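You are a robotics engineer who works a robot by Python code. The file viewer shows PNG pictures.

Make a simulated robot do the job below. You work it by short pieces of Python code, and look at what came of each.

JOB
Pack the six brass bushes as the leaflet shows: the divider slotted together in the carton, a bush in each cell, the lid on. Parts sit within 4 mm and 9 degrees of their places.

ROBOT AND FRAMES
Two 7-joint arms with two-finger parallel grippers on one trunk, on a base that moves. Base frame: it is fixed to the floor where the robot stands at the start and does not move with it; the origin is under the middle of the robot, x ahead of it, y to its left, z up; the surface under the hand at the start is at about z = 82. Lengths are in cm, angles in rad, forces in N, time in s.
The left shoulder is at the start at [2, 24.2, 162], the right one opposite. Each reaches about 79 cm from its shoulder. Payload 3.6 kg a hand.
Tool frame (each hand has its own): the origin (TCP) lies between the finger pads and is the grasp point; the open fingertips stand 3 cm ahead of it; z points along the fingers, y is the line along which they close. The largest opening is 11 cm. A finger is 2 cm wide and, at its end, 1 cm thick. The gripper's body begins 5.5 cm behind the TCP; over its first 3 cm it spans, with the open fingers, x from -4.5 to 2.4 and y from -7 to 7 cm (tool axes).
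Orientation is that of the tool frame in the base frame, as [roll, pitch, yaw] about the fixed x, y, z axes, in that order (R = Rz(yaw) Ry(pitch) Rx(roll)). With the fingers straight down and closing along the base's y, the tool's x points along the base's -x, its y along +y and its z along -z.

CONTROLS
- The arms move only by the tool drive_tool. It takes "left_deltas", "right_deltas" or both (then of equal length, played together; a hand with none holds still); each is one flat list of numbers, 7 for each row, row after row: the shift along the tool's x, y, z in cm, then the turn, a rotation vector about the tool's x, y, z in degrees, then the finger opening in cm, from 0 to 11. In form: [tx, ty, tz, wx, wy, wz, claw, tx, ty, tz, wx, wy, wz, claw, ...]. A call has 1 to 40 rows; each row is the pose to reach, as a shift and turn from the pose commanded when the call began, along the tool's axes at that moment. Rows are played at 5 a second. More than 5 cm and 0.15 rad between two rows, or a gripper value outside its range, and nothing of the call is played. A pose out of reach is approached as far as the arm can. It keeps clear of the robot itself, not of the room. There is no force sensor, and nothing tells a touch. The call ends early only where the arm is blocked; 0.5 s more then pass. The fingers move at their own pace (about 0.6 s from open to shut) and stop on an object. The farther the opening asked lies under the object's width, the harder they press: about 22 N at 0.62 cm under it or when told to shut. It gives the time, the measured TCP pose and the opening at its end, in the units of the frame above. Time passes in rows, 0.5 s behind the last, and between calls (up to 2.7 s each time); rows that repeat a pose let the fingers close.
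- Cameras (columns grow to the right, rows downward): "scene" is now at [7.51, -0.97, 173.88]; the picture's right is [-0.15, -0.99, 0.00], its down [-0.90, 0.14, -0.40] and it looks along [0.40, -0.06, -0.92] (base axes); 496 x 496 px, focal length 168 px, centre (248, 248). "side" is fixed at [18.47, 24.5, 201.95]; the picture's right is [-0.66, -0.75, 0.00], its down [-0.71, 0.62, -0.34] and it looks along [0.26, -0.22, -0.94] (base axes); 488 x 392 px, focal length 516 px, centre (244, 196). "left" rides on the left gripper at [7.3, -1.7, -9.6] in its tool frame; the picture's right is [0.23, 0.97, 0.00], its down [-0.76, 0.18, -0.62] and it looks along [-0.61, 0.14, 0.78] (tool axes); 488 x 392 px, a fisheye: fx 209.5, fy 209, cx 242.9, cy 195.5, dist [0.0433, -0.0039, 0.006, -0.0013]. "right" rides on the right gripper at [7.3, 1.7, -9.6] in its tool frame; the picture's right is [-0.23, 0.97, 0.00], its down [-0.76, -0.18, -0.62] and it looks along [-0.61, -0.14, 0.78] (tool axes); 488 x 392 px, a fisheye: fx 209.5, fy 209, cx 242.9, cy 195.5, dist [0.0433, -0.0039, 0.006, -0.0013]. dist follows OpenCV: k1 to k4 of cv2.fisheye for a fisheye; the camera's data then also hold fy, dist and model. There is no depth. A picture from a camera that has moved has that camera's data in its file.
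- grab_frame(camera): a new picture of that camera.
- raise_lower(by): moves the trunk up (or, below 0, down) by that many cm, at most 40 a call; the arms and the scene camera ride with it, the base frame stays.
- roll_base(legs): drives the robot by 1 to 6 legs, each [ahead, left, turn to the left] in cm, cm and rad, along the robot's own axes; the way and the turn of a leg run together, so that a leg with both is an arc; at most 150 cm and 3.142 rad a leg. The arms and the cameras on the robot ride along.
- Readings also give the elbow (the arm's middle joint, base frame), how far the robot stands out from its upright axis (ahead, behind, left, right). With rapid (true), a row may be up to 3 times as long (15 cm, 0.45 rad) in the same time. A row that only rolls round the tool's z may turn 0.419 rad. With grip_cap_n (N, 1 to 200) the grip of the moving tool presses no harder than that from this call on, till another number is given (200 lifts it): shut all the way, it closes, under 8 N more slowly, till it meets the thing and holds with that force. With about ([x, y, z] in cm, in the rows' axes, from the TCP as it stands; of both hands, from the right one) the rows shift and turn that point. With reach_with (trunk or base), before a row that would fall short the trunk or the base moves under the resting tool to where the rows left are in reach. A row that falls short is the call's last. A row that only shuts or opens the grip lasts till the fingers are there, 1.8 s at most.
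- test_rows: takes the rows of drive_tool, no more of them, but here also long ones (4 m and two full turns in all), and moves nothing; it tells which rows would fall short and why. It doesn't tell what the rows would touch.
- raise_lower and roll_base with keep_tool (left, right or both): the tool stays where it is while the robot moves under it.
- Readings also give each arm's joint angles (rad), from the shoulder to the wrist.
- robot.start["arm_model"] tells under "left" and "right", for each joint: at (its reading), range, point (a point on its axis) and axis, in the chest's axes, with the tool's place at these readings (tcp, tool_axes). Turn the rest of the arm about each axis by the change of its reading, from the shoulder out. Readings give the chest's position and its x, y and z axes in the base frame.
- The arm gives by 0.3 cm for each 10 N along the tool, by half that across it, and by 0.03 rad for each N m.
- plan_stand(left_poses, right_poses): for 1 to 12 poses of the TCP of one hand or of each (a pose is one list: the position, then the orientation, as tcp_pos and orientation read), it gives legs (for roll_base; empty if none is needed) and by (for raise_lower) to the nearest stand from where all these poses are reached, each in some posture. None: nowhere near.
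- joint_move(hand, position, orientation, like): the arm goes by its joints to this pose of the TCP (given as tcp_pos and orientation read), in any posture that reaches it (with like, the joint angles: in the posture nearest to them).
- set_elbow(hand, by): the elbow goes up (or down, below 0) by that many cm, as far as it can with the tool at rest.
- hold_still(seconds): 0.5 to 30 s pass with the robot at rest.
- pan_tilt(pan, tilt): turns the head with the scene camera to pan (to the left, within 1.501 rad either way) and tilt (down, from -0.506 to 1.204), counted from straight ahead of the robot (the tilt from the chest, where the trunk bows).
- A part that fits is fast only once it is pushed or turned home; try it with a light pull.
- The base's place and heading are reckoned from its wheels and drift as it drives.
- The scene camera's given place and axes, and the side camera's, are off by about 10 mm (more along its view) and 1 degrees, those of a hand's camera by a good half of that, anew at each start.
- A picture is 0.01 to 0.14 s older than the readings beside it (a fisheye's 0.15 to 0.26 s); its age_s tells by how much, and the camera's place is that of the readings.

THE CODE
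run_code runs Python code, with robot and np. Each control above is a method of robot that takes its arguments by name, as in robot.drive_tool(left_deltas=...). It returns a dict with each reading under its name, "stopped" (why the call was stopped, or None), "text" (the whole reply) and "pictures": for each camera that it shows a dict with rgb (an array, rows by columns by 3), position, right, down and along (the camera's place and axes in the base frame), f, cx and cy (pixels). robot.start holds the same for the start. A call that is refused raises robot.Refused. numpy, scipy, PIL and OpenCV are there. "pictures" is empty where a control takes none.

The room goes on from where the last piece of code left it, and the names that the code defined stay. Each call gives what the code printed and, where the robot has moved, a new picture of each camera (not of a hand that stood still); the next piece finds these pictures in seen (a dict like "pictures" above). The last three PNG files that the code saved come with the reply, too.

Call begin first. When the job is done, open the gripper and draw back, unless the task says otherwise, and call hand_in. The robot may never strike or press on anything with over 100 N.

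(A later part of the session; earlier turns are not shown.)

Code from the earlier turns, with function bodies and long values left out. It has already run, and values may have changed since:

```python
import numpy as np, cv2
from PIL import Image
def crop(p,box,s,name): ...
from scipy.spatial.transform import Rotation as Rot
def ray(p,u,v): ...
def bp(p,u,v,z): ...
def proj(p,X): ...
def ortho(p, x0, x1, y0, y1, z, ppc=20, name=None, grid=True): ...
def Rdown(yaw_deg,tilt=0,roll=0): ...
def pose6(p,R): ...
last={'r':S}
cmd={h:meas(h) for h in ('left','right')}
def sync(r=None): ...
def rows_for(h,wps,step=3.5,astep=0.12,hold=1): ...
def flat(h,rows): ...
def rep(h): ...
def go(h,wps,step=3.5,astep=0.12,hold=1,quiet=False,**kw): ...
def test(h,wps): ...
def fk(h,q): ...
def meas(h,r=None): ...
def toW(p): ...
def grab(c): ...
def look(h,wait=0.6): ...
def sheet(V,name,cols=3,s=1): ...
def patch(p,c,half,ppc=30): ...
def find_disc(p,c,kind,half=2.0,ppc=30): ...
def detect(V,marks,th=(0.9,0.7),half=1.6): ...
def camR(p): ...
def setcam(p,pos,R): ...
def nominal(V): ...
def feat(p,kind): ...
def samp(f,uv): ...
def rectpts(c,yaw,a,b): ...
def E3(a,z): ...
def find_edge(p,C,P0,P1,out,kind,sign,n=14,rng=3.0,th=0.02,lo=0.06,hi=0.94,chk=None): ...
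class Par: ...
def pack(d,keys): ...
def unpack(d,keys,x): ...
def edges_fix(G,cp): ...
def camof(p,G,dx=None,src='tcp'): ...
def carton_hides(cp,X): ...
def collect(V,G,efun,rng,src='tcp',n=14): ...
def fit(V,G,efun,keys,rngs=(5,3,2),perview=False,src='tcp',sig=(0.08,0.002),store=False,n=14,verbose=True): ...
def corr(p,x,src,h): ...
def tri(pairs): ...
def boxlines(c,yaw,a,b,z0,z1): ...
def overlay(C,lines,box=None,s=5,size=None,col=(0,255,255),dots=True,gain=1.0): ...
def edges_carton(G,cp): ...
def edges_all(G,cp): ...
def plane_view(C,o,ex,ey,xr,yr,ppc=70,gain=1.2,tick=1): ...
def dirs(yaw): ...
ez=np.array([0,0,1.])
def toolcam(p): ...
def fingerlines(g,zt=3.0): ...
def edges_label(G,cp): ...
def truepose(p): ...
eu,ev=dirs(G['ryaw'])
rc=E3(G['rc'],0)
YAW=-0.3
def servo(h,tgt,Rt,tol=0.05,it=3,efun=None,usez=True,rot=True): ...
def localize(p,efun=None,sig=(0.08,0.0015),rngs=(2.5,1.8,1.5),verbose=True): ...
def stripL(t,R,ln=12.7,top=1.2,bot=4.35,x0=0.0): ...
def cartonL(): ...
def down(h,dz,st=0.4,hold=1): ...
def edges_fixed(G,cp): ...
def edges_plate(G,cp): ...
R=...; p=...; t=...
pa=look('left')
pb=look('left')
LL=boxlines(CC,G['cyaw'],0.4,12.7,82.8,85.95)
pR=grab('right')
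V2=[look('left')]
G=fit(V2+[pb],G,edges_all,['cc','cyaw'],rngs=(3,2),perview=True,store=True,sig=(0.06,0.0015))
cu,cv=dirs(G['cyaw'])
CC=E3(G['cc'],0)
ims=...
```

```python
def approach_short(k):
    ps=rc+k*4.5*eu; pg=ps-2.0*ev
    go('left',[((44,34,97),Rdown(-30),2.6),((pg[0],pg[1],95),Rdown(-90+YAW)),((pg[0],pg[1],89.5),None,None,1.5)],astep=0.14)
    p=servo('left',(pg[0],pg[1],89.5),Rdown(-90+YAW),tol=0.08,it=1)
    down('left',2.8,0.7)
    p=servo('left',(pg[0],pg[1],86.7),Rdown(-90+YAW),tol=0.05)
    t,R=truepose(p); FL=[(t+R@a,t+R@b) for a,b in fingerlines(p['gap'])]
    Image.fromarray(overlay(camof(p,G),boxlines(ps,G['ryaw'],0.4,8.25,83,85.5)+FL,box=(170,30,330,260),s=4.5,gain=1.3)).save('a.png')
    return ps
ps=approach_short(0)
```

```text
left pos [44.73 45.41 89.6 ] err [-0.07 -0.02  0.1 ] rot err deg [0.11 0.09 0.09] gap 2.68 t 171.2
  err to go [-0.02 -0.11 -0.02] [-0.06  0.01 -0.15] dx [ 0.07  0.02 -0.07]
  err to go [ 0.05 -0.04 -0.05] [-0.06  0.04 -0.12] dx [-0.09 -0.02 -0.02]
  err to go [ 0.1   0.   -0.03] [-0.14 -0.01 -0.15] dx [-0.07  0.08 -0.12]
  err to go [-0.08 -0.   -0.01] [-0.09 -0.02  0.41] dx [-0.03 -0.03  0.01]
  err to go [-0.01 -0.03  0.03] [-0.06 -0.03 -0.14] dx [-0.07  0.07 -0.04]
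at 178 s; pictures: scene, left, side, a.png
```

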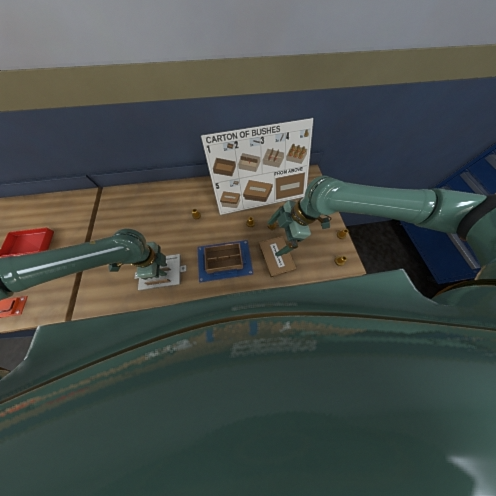

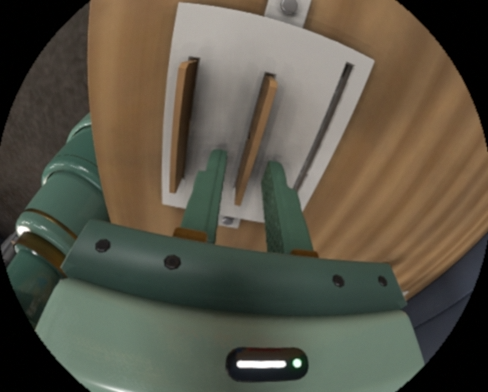

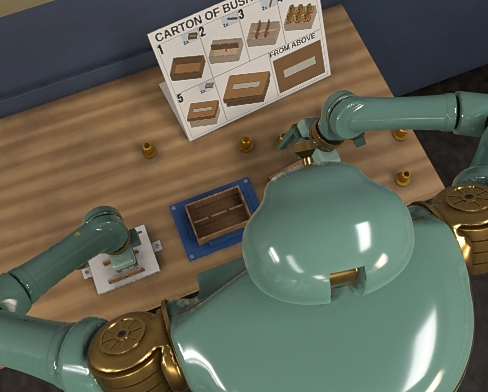

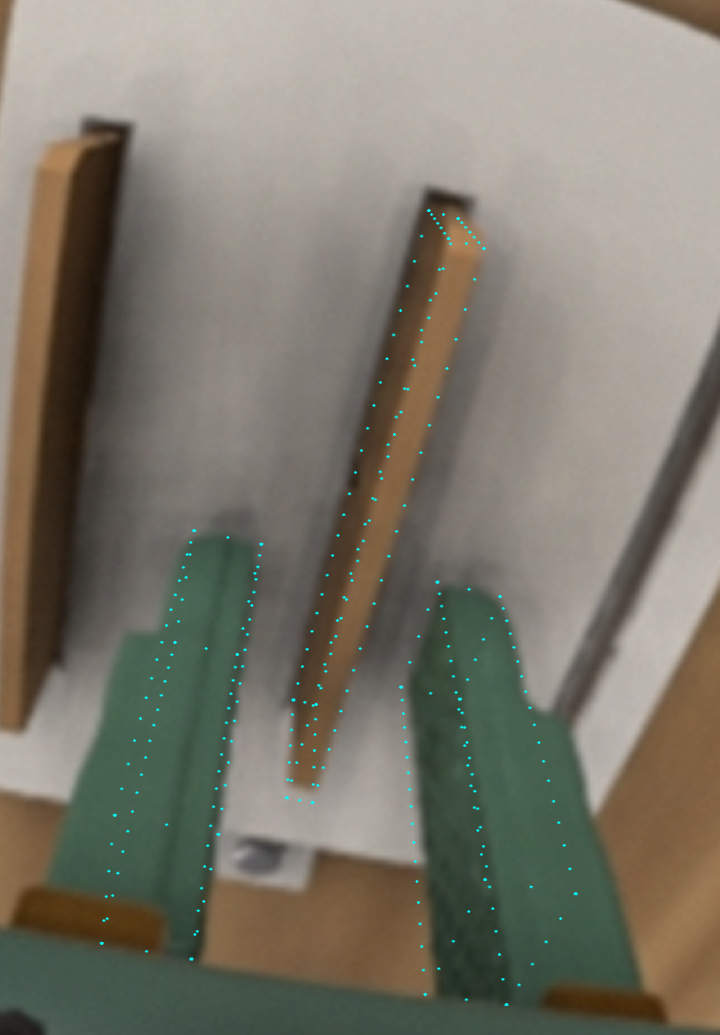

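```python
def grip_lift_show(vrel):
    go('left',[(None,None,1.0)],hold=1,quiet=True)
    go('left',[(None,None,0.0)],hold=4,grip_cap_n=7,quiet=True)
    go('left',[(None,None,0.0)],hold=2,grip_cap_n=18)
    p0=look('left'); tg,Rg=localize(p0)
    pc=cmd['left'][0]
    go('left',[(pc+[0,0,1.5],None,None,0.5),(pc+[0,0,8],None,None,1.5)],quiet=True)
    tgt=CC+2.04*cu+vrel*cv
    go('left',[((tgt[0],tgt[1],96),Rdown(G['cyaw'])),((tgt[0],tgt[1],93),None,None,1.5)],astep=0.13)
    p1=servo('left',(tgt[0],tgt[1],93),Rdown(G['cyaw']),tol=0.08,it=1); t,R=truepose(p1)
    pR=grab('right'); localize(pR)
    Image.fromarray(plane_view(camof(pR,G),t-0.2*R[:,1],R[:,0],-R[:,2],(-4.5,8.5),(-10,1),80,gain=1.3)).save('a.png')
    Ls=stripL(np.zeros(3),np.eye(3),8.25,x0=2.0)
    sheet([overlay(toolcam(q),Ls,box=(180,30,330,230),s=4.5,gain=1.3) for q in (p0,p1)],'b.png',2)
    return tgt,p1
go('right',[((45.6,4,96),Rdown(90,-25))])
tgt,p=grip_lift_show(-2.24)
```

```text
right pos [45.71  3.86 95.98] err [ 0.11 -0.14 -0.02] rot err deg [ 0.32 -0.19 -0.21] gap 11.01 t 178.4
left pos [44.81 45.55 86.68] err [-0.    0.22  0.03] rot err deg [ 0.3  -0.01 -0.  ] gap 0.32 t 182.0
vis pose [44.78 45.5  86.69] vis-cmd [-0.03  0.17  0.04] rot [ 0.32 -0.03  0.04] dx [-0.05 -0.08 -0.04] [-0.01  0.02  0.02] n 64 res 0.21
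left pos [47.61 20.37 93.06] err [-0.05  0.18  0.06] rot err deg [ 0.09 -0.   -0.4 ] gap 0.32 t 188.3
  err to go [-0.03 -0.11 -0.07] [ 0.03 -0.05  0.1 ] dx [ 0.07  0.04 -0.05]
  err to go [-0.04 -0.01 -0.04] [ 0.05 -0.09 -0.18] dx [-0.02 -0.   -0.06]
vis pose [45.65  3.92 95.99] vis-cmd [ 0.05 -0.08 -0.01] rot [ 0.26 -0.16 -0.23] dx [-0.02 -0.01  0.01] [-0.04  0.   -0.05] n 136 res 0.41
at 190 s; pictures: scene, right, left, side, a.png, b.png
```

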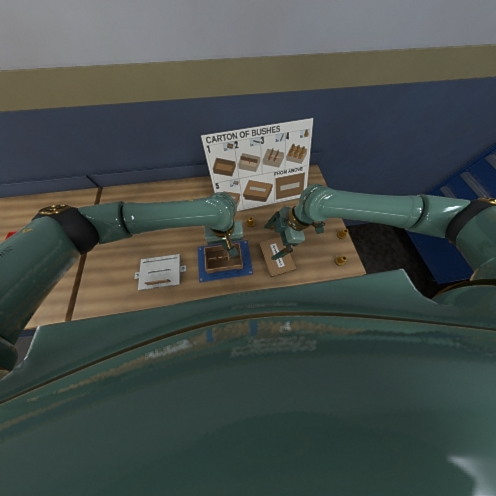

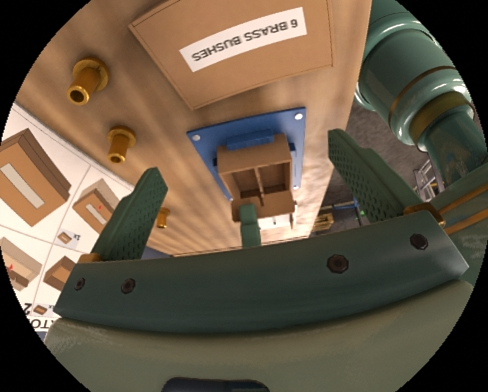

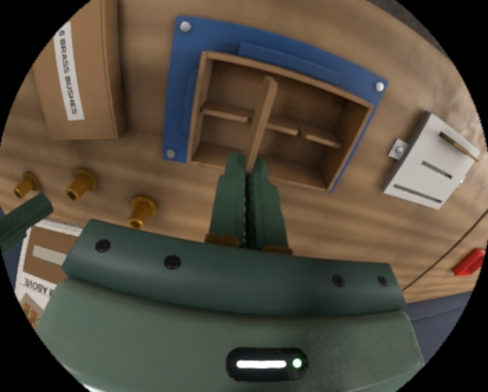

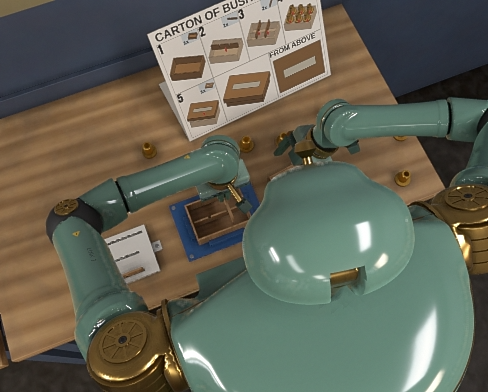

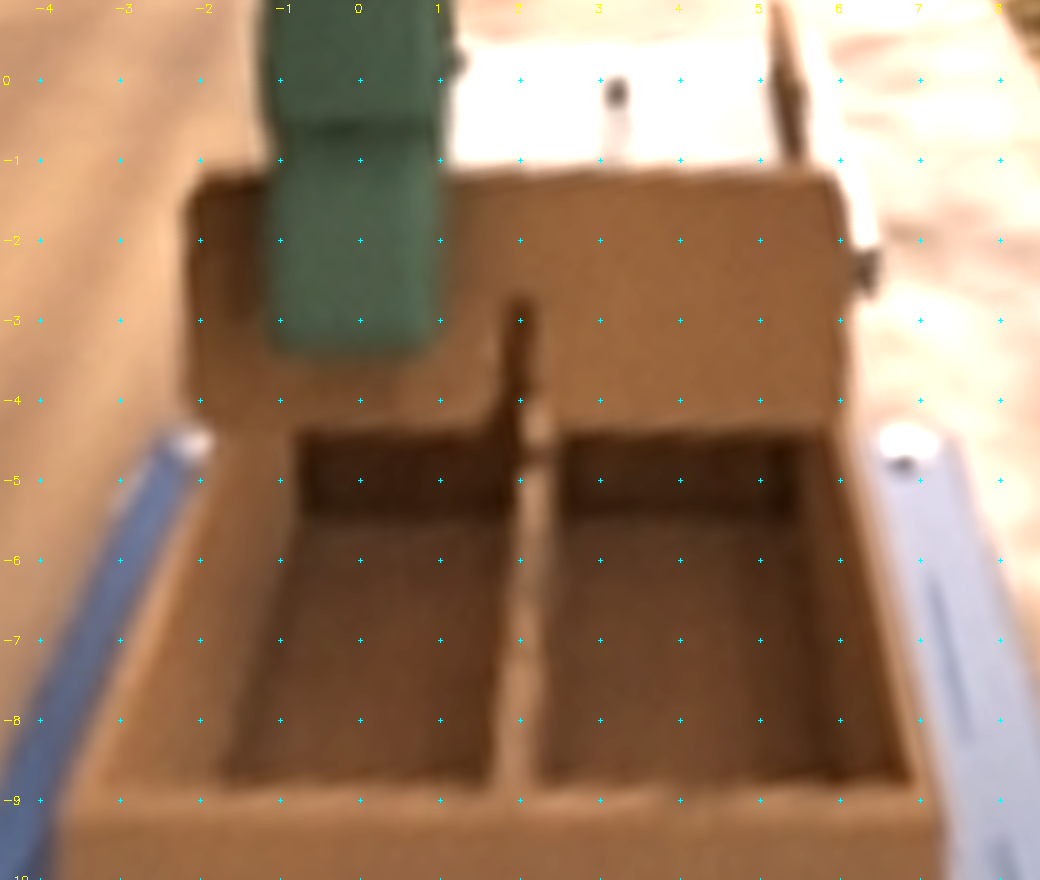

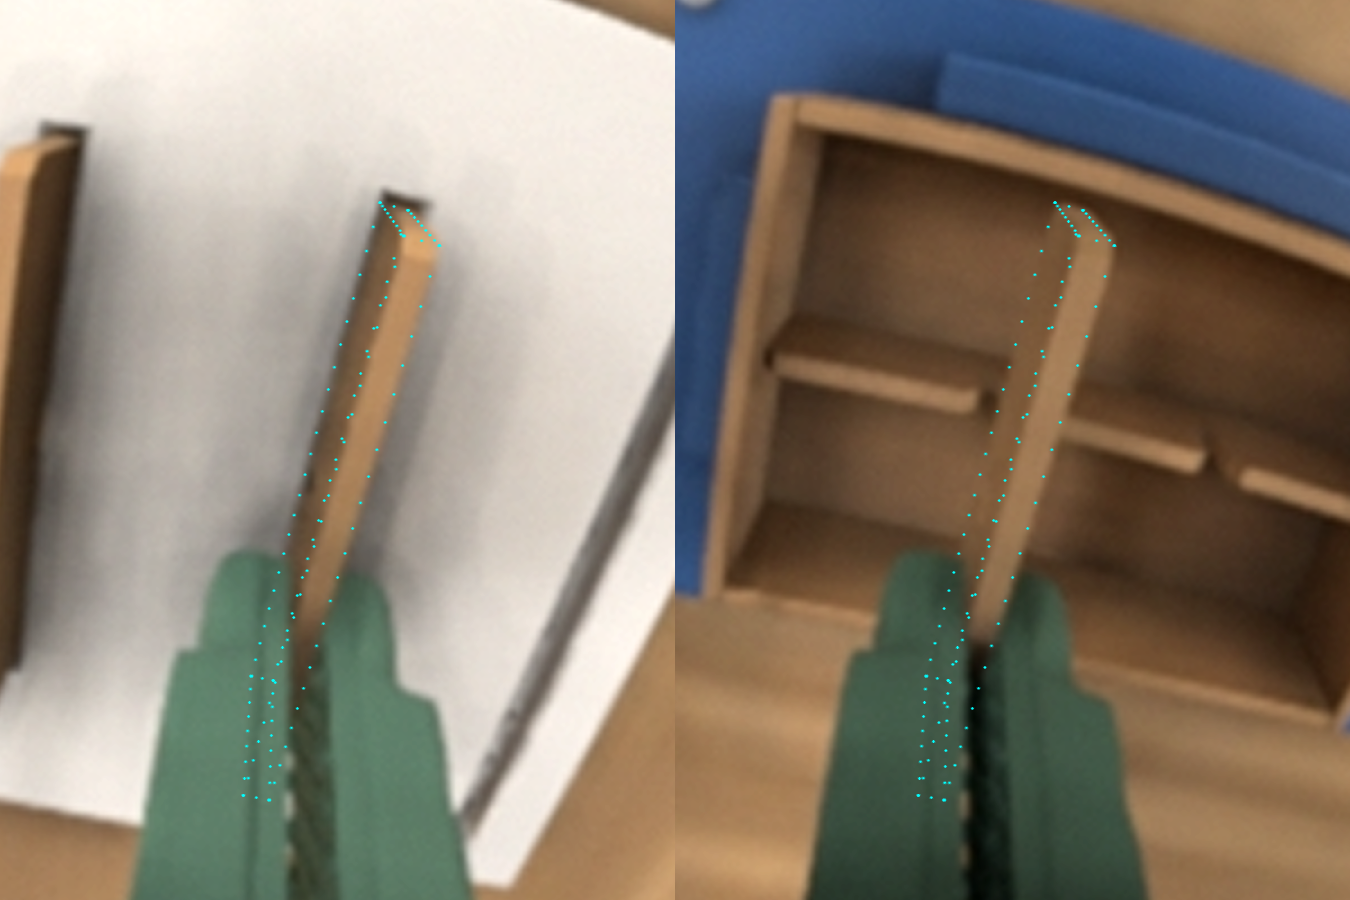

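```python
Rt=Rdown(G['cyaw']); tgt=CC+2.0*cu-2.24*cv
def both(p,name='a.png',x0=1.96):
    t,R=truepose(p); pR=grab('right'); localize(pR,verbose=False)
    LL=boxlines(CC+0.04*cu-0.03*cv,G['cyaw'],0.4,12.7,82.8,86.0)
    a=overlay(camof(p,G),stripL(t,R,8.25,x0=x0)+cartonL()+LL[0::3],box=(190,45,330,205),s=5,gain=1.6)
    b=plane_view(camof(pR,G),E3(t,0)-0.2*R[:,1]+x0*R[:,0],-cu,ez,(-5,5),(83,93),80,gain=1.5)
    Image.fromarray(np.hstack([a,b])).save(name)
for z in (91.6,90.65):
    t,R=truepose(p); down('left',t[2]-z,0.3)
    p=servo('left',(tgt[0],tgt[1],z),Rt,tol=0.05,it=3)
print(last['r']['left_joint angles'])
both(p)
```

```text
err to go [-0.05  0.02 -0.01] [ 0.03 -0.1  -0.18] dx [ 0.05 -0.   -0.02]
  err to go [-0.07  0.06  0.06] [ 0.05 -0.09 -0.18] dx [-0.01 -0.07 -0.09]
  err to go [-0.03 -0.05  0.01] [ 0.01 -0.11 -0.19] dx [ 0.09  0.01 -0.06]
  err to go [-0.    0.06  0.04] [0.11 0.45 0.31] dx [ 0.01 -0.06 -0.07]
  err to go [ 0.01 -0.05 -0.01] [ 0.   -0.11 -0.18] dx [-0.02  0.08 -0.06]
[1.054, 0.276, -1.672, 1.648, 1.499, -1.653, 1.96]
at 197 s; pictures: scene, left, side, a.png
```

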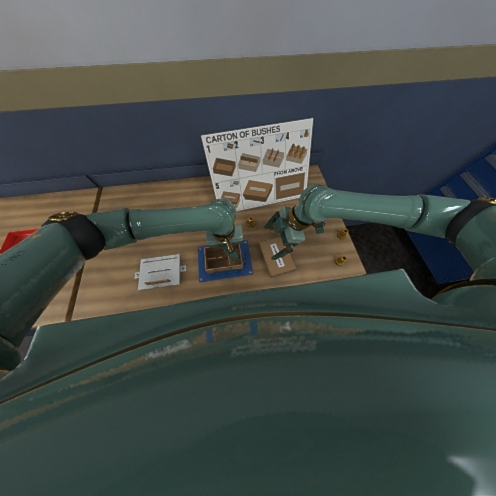

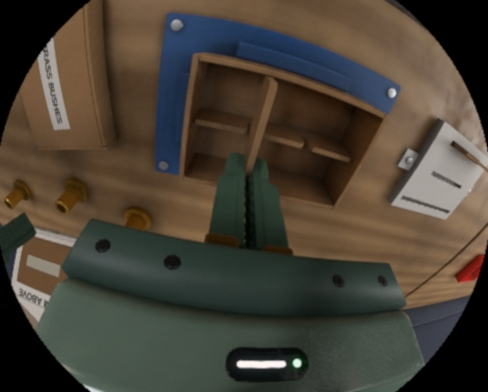

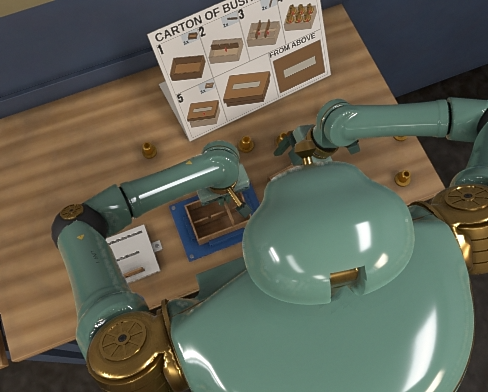

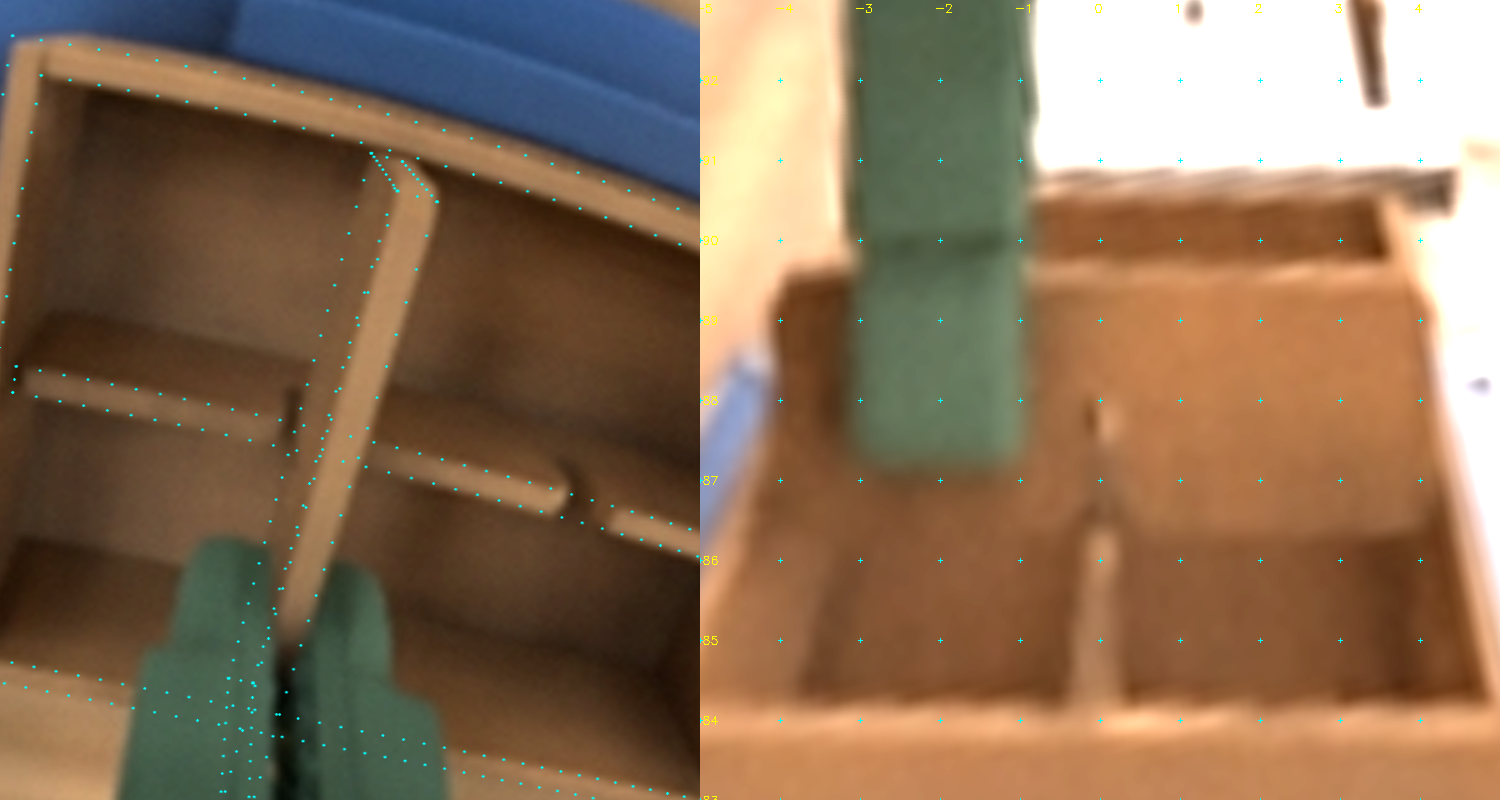

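```python
def insert(tgt,zs,st=0.2):
    global p
    for z in zs:
        t,R=truepose(p); e=tgt-t; e[2]=0
        e=np.where(abs(e)>0.04,e*0.6,0)
        go('left',[(cmd['left'][0]+e+[0,0,z-t[2]],None,None,st)],quiet=True)
        p=look('left'); t,R=localize(p,verbose=False)
        print('z',z,'off',(t-E3(tgt,z)).round(2),'rot',Rot.from_matrix(R@Rt.T).as_rotvec(degrees=True).round(2),'cmd z',cmd['left'][0][2].round(2))
        if t[2]-z>0.15: print('held up'); break
insert(tgt,(89.9,89.2,88.4))
both(p)
```

```text
z 89.9 off [-0.04  0.03  0.01] rot [-0.02  0.18  0.21] cmd z 89.88
z 89.2 off [ 0.04  0.01 -0.  ] rot [-0.04  0.2   0.21] cmd z 89.17
z 88.4 off [0.01 0.01 0.03] rot [-0.04  0.21  0.18] cmd z 88.37
at 203 s; pictures: scene, left, side, a.png
```

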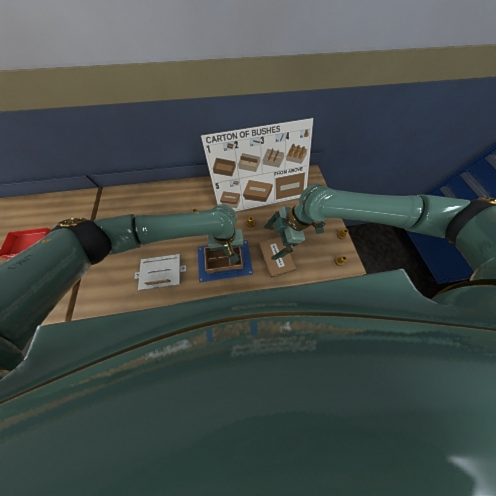

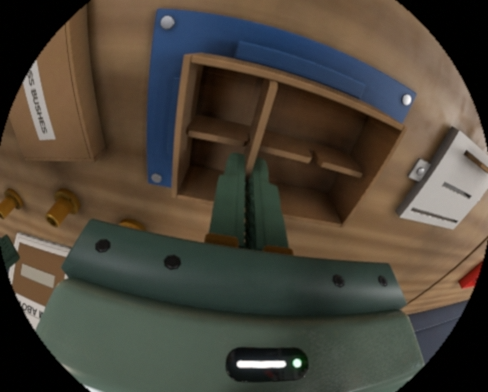

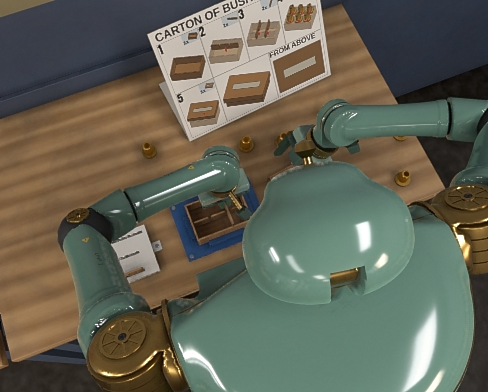

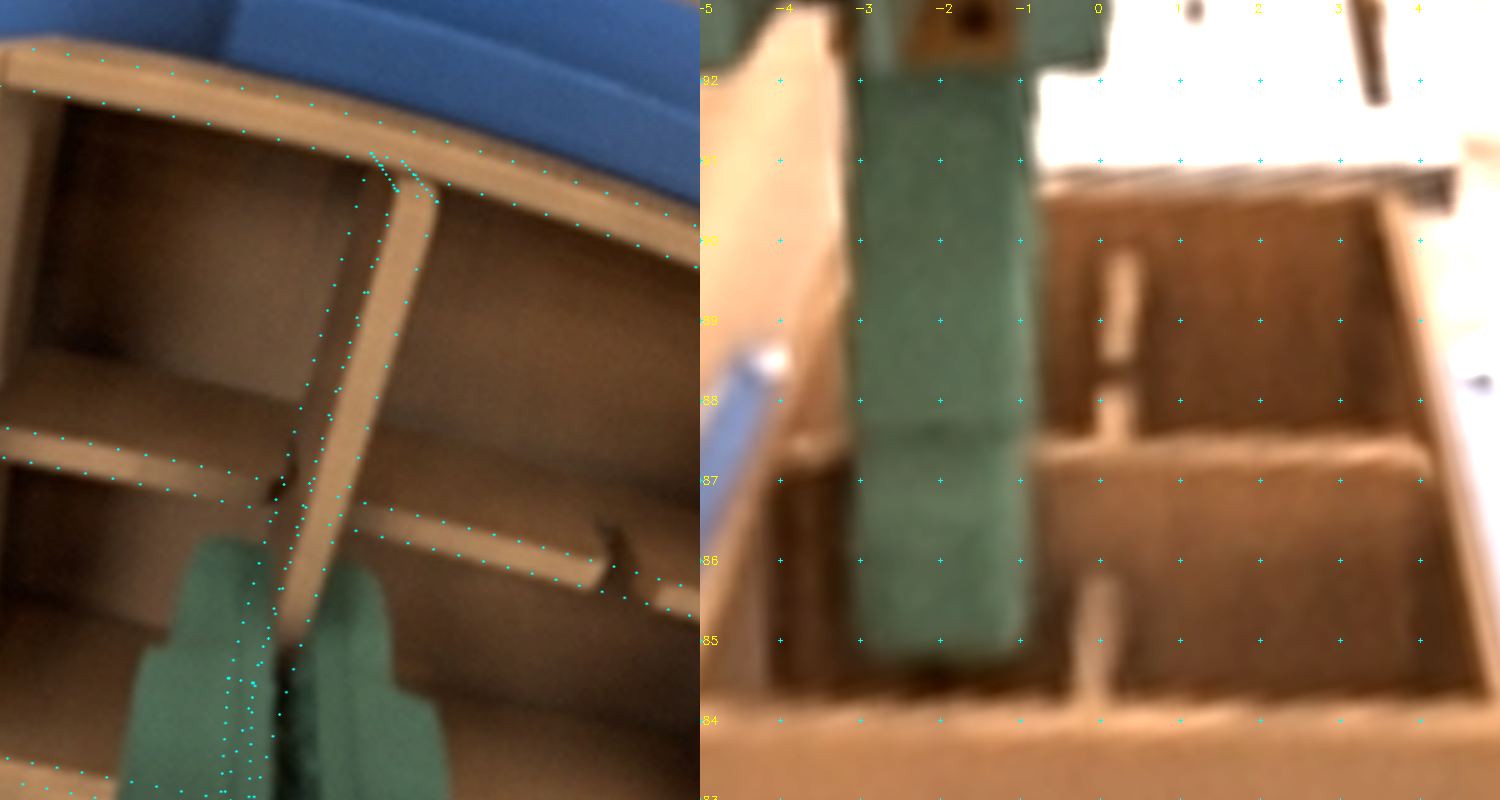

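```python
insert(tgt,(87.7,87.3,87.1,86.98))
both(p)
```

```text
z 87.7 off [ 0.02  0.1  -0.05] rot [-0.07  0.26  0.22] cmd z 87.64
z 87.3 off [ 0.06 -0.    0.02] rot [-0.06  0.16  0.18] cmd z 87.29
z 87.1 off [ 0.01 -0.04  0.05] rot [-0.1   0.18  0.18] cmd z 87.07
z 86.98 off [ 0.01 -0.03  0.17] rot [-0.21  0.17  0.22] cmd z 86.9
held up
at 208 s; pictures: scene, left, side, a.png
```

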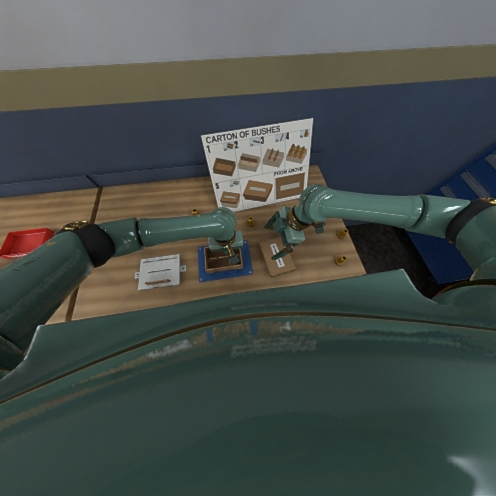

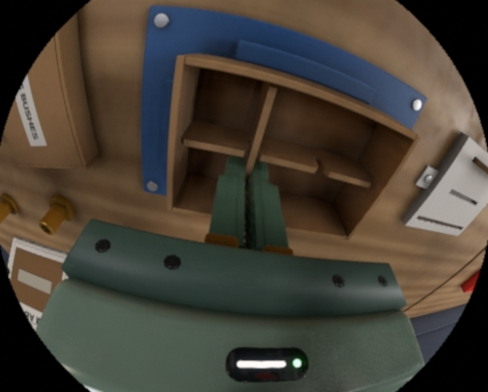

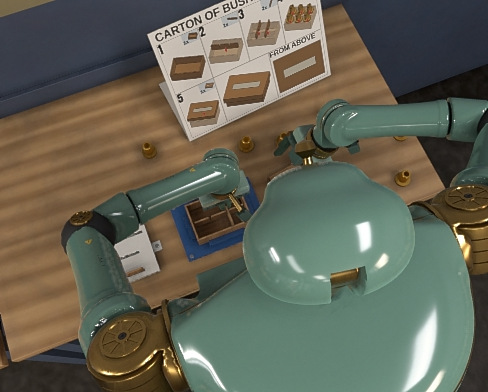

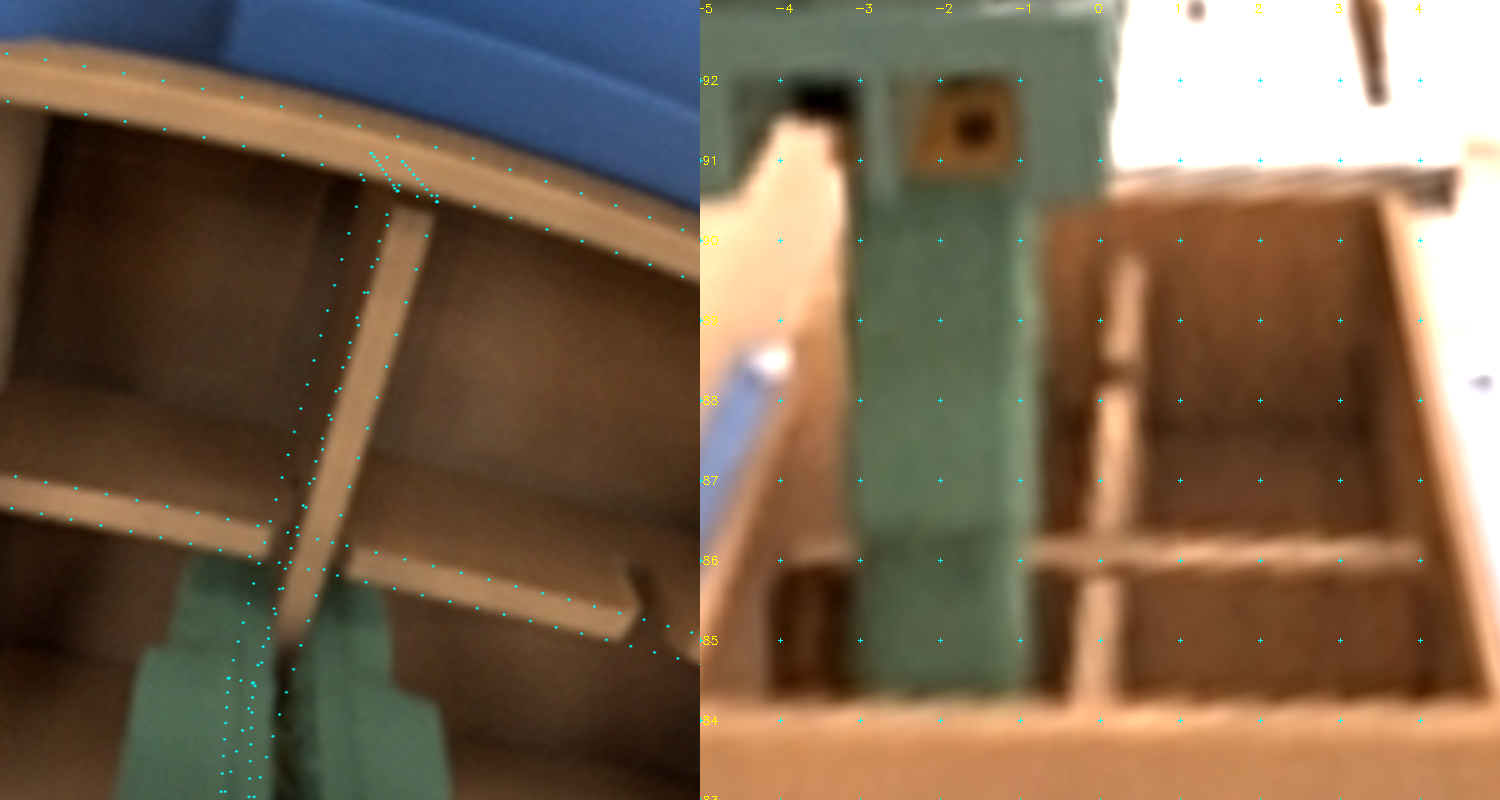

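```python
def release_strip():
    go('left',[(cmd['left'][0]+[0,0,0.15],None)],quiet=True)
    go('left',[(None,None,0.8)],hold=3,grip_cap_n=5,quiet=True)
    go('left',[(None,None,1.6)],hold=2,quiet=True)
    go('left',[(cmd['left'][0]+[0,0,4],None,None,0.7),(cmd['left'][0]+[0,0,8],None,6.0,2)],quiet=True)
    q=look('left'); localize(q)
    Image.fromarray(plane_view(camof(q,G),CC+ez*86.0,-cv,cu,(-8,8),(-5.5,5.5),70,gain=1.5)).save('b.png')
    return q
q=release_strip()
ps=approach_short(-1)
```

```text
vis pose [47.58 20.17 95.05] vis-cmd [0.04 0.09 0.  ] rot [-0.13  0.01  0.26] dx [-0.   -0.03 -0.03] [-0.06  0.04  0.01] n 215 res 0.35
left pos [40.31 45.46 89.77] err [0.   0.01 0.27] rot err deg [-0.06  0.15  0.03] gap 2.69 t 217.4
  err to go [-0.   -0.15 -0.19] [ 0.07 -0.21 -0.01] dx [-0.03  0.11 -0.06]
  err to go [0.03 0.05 0.05] [-0.27  0.35  0.06] dx [ 0.    0.05 -0.07]
  err to go [0.04 0.03 0.08] [-0.32  0.27  0.05] dx [-0.06  0.01 -0.15]
  err to go [ 0.08 -0.02  0.07] [0.24 0.3  0.04] dx [-0.06 -0.01 -0.06]
  err to go [-0.08 -0.   -0.01] [ 0.1  -0.31  0.01] dx [ 0.03 -0.05 -0.01]
  err to go [ 0.02 -0.02  0.05] [ 0.09 -0.29 -0.05] dx [-0.07  0.02 -0.06]
at 224 s; pictures: scene, left, side, b.png, a.png
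```

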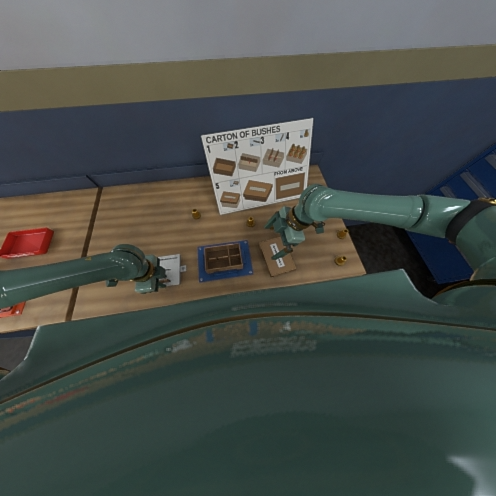

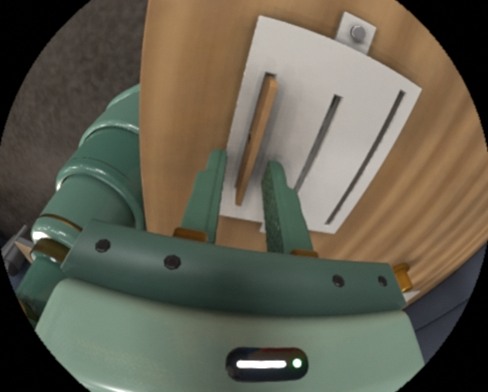

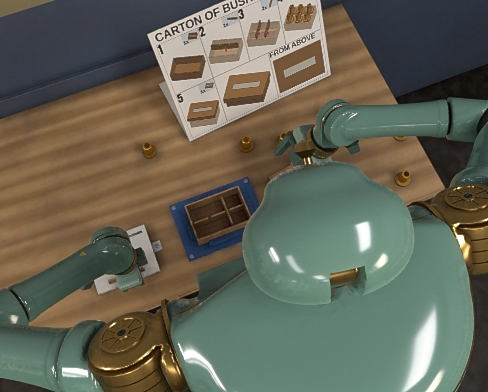

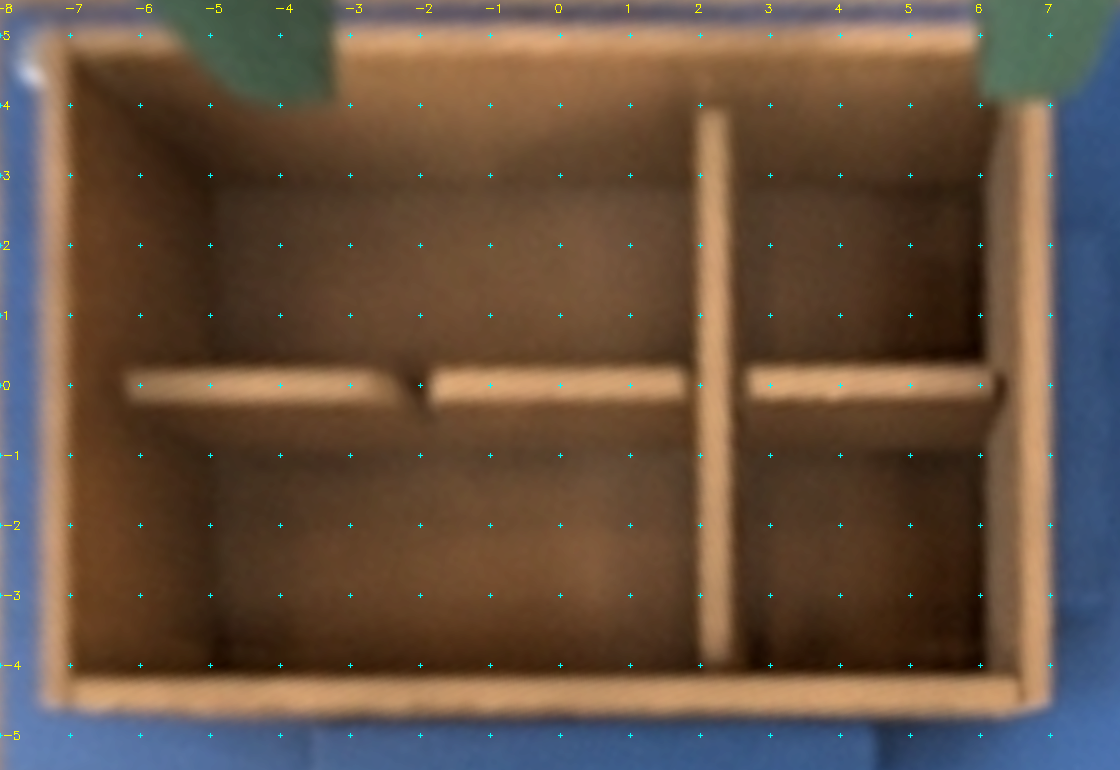

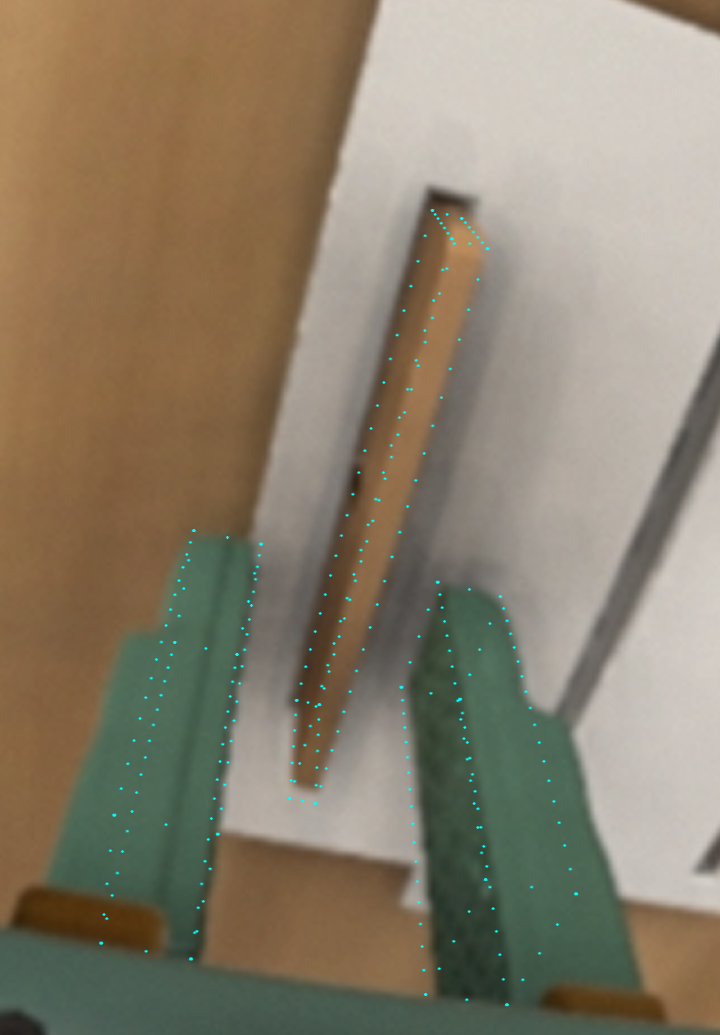

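```python
tgt,p=grip_lift_show(2.2)
```

```text
left pos [40.4  45.38 86.67] err [0.06 0.06 0.01] rot err deg [ 0.27  0.11 -0.05] gap 0.33 t 228.5
vis pose [40.27 45.47 86.63] vis-cmd [-0.07  0.16 -0.03] rot [ 0.24  0.07 -0.13] dx [-0.05  0.02 -0.06] [-0.03  0.04 -0.04] n 60 res 0.3
left pos [47.66 24.86 93.06] err [-0.02  0.23  0.06] rot err deg [-0.2   0.12 -0.12] gap 0.33 t 234.9
  err to go [-0.14 -0.01 -0.01] [-0.1  -0.11 -0.07] dx [-0.03 -0.11 -0.08]
  err to go [-0.06 -0.02 -0.07] [-0.25 -0.12 -0.03] dx [ 0.02 -0.06 -0.05]
vis pose [45.67  3.89 95.98] vis-cmd [ 0.07 -0.11 -0.02] rot [ 0.36 -0.13 -0.23] dx [ 0.   -0.05 -0.  ] [ 0.05  0.04 -0.05] n 158 res 0.43
at 237 s; pictures: scene, left, side, a.png, b.png
```

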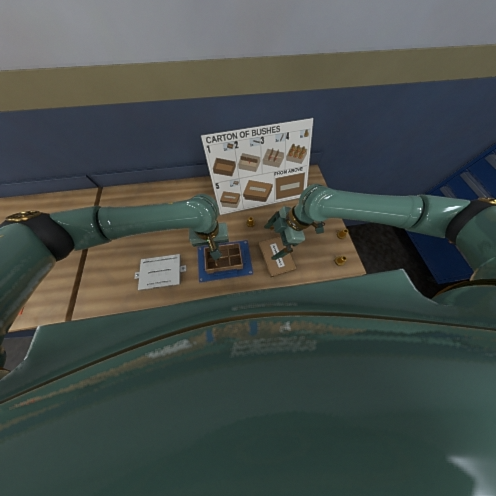

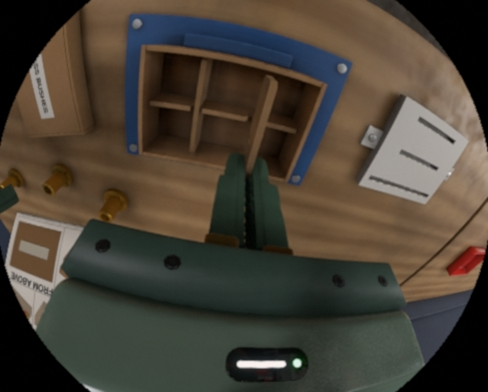

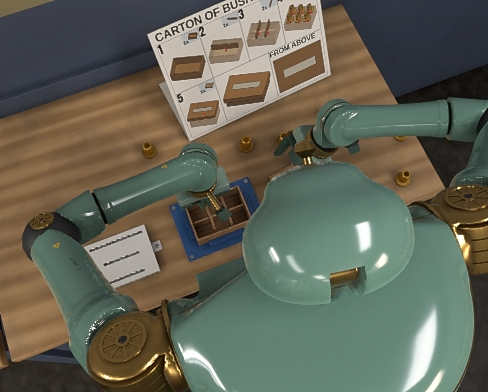

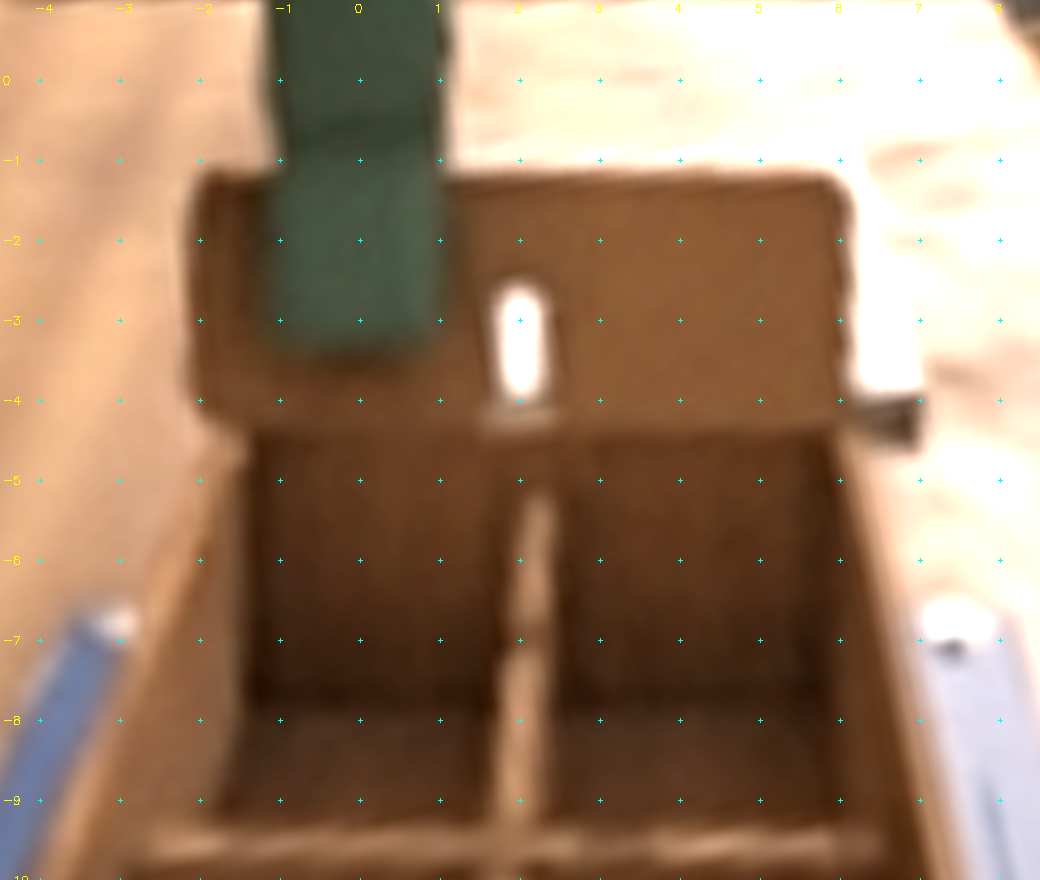

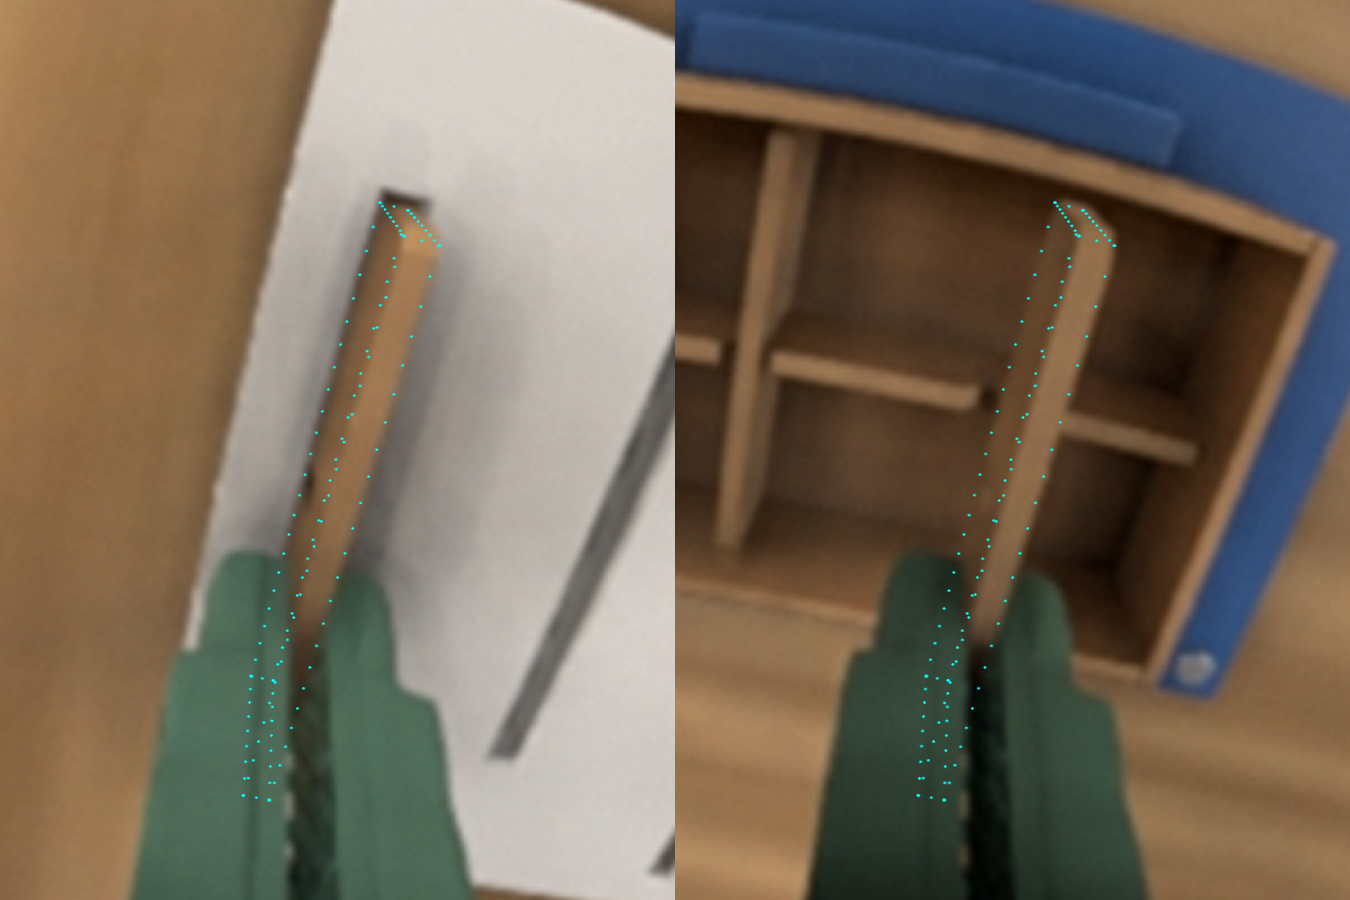

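```python
tgt=CC+2.0*cu+2.19*cv
for z in (91.6,90.65):
    t,R=truepose(p); down('left',t[2]-z,0.3)
    p=servo('left',(tgt[0],tgt[1],z),Rt,tol=0.06,it=2,rot=False)
both(p,'a.png',1.98)
insert(tgt,(89.9,89.2,88.4))
both(p,'b.png',1.98)
```

```text
err to go [-0.05  0.05  0.05] [-0.24 -0.14 -0.03] dx [ 0.06 -0.05 -0.04]
  err to go [-0.02  0.04 -0.02] [-0.22 -0.12 -0.02] dx [ 0.11 -0.   -0.01]
z 89.9 off [-0.01  0.1  -0.02] rot [0.18 0.21 0.06] cmd z 89.85
z 89.2 off [ 0.08 -0.01 -0.02] rot [0.16 0.17 0.03] cmd z 89.18
z 88.4 off [-0.02 -0.01  0.  ] rot [0.15 0.2  0.06] cmd z 88.39
at 246 s; pictures: scene, left, side, a.png, b.png
```

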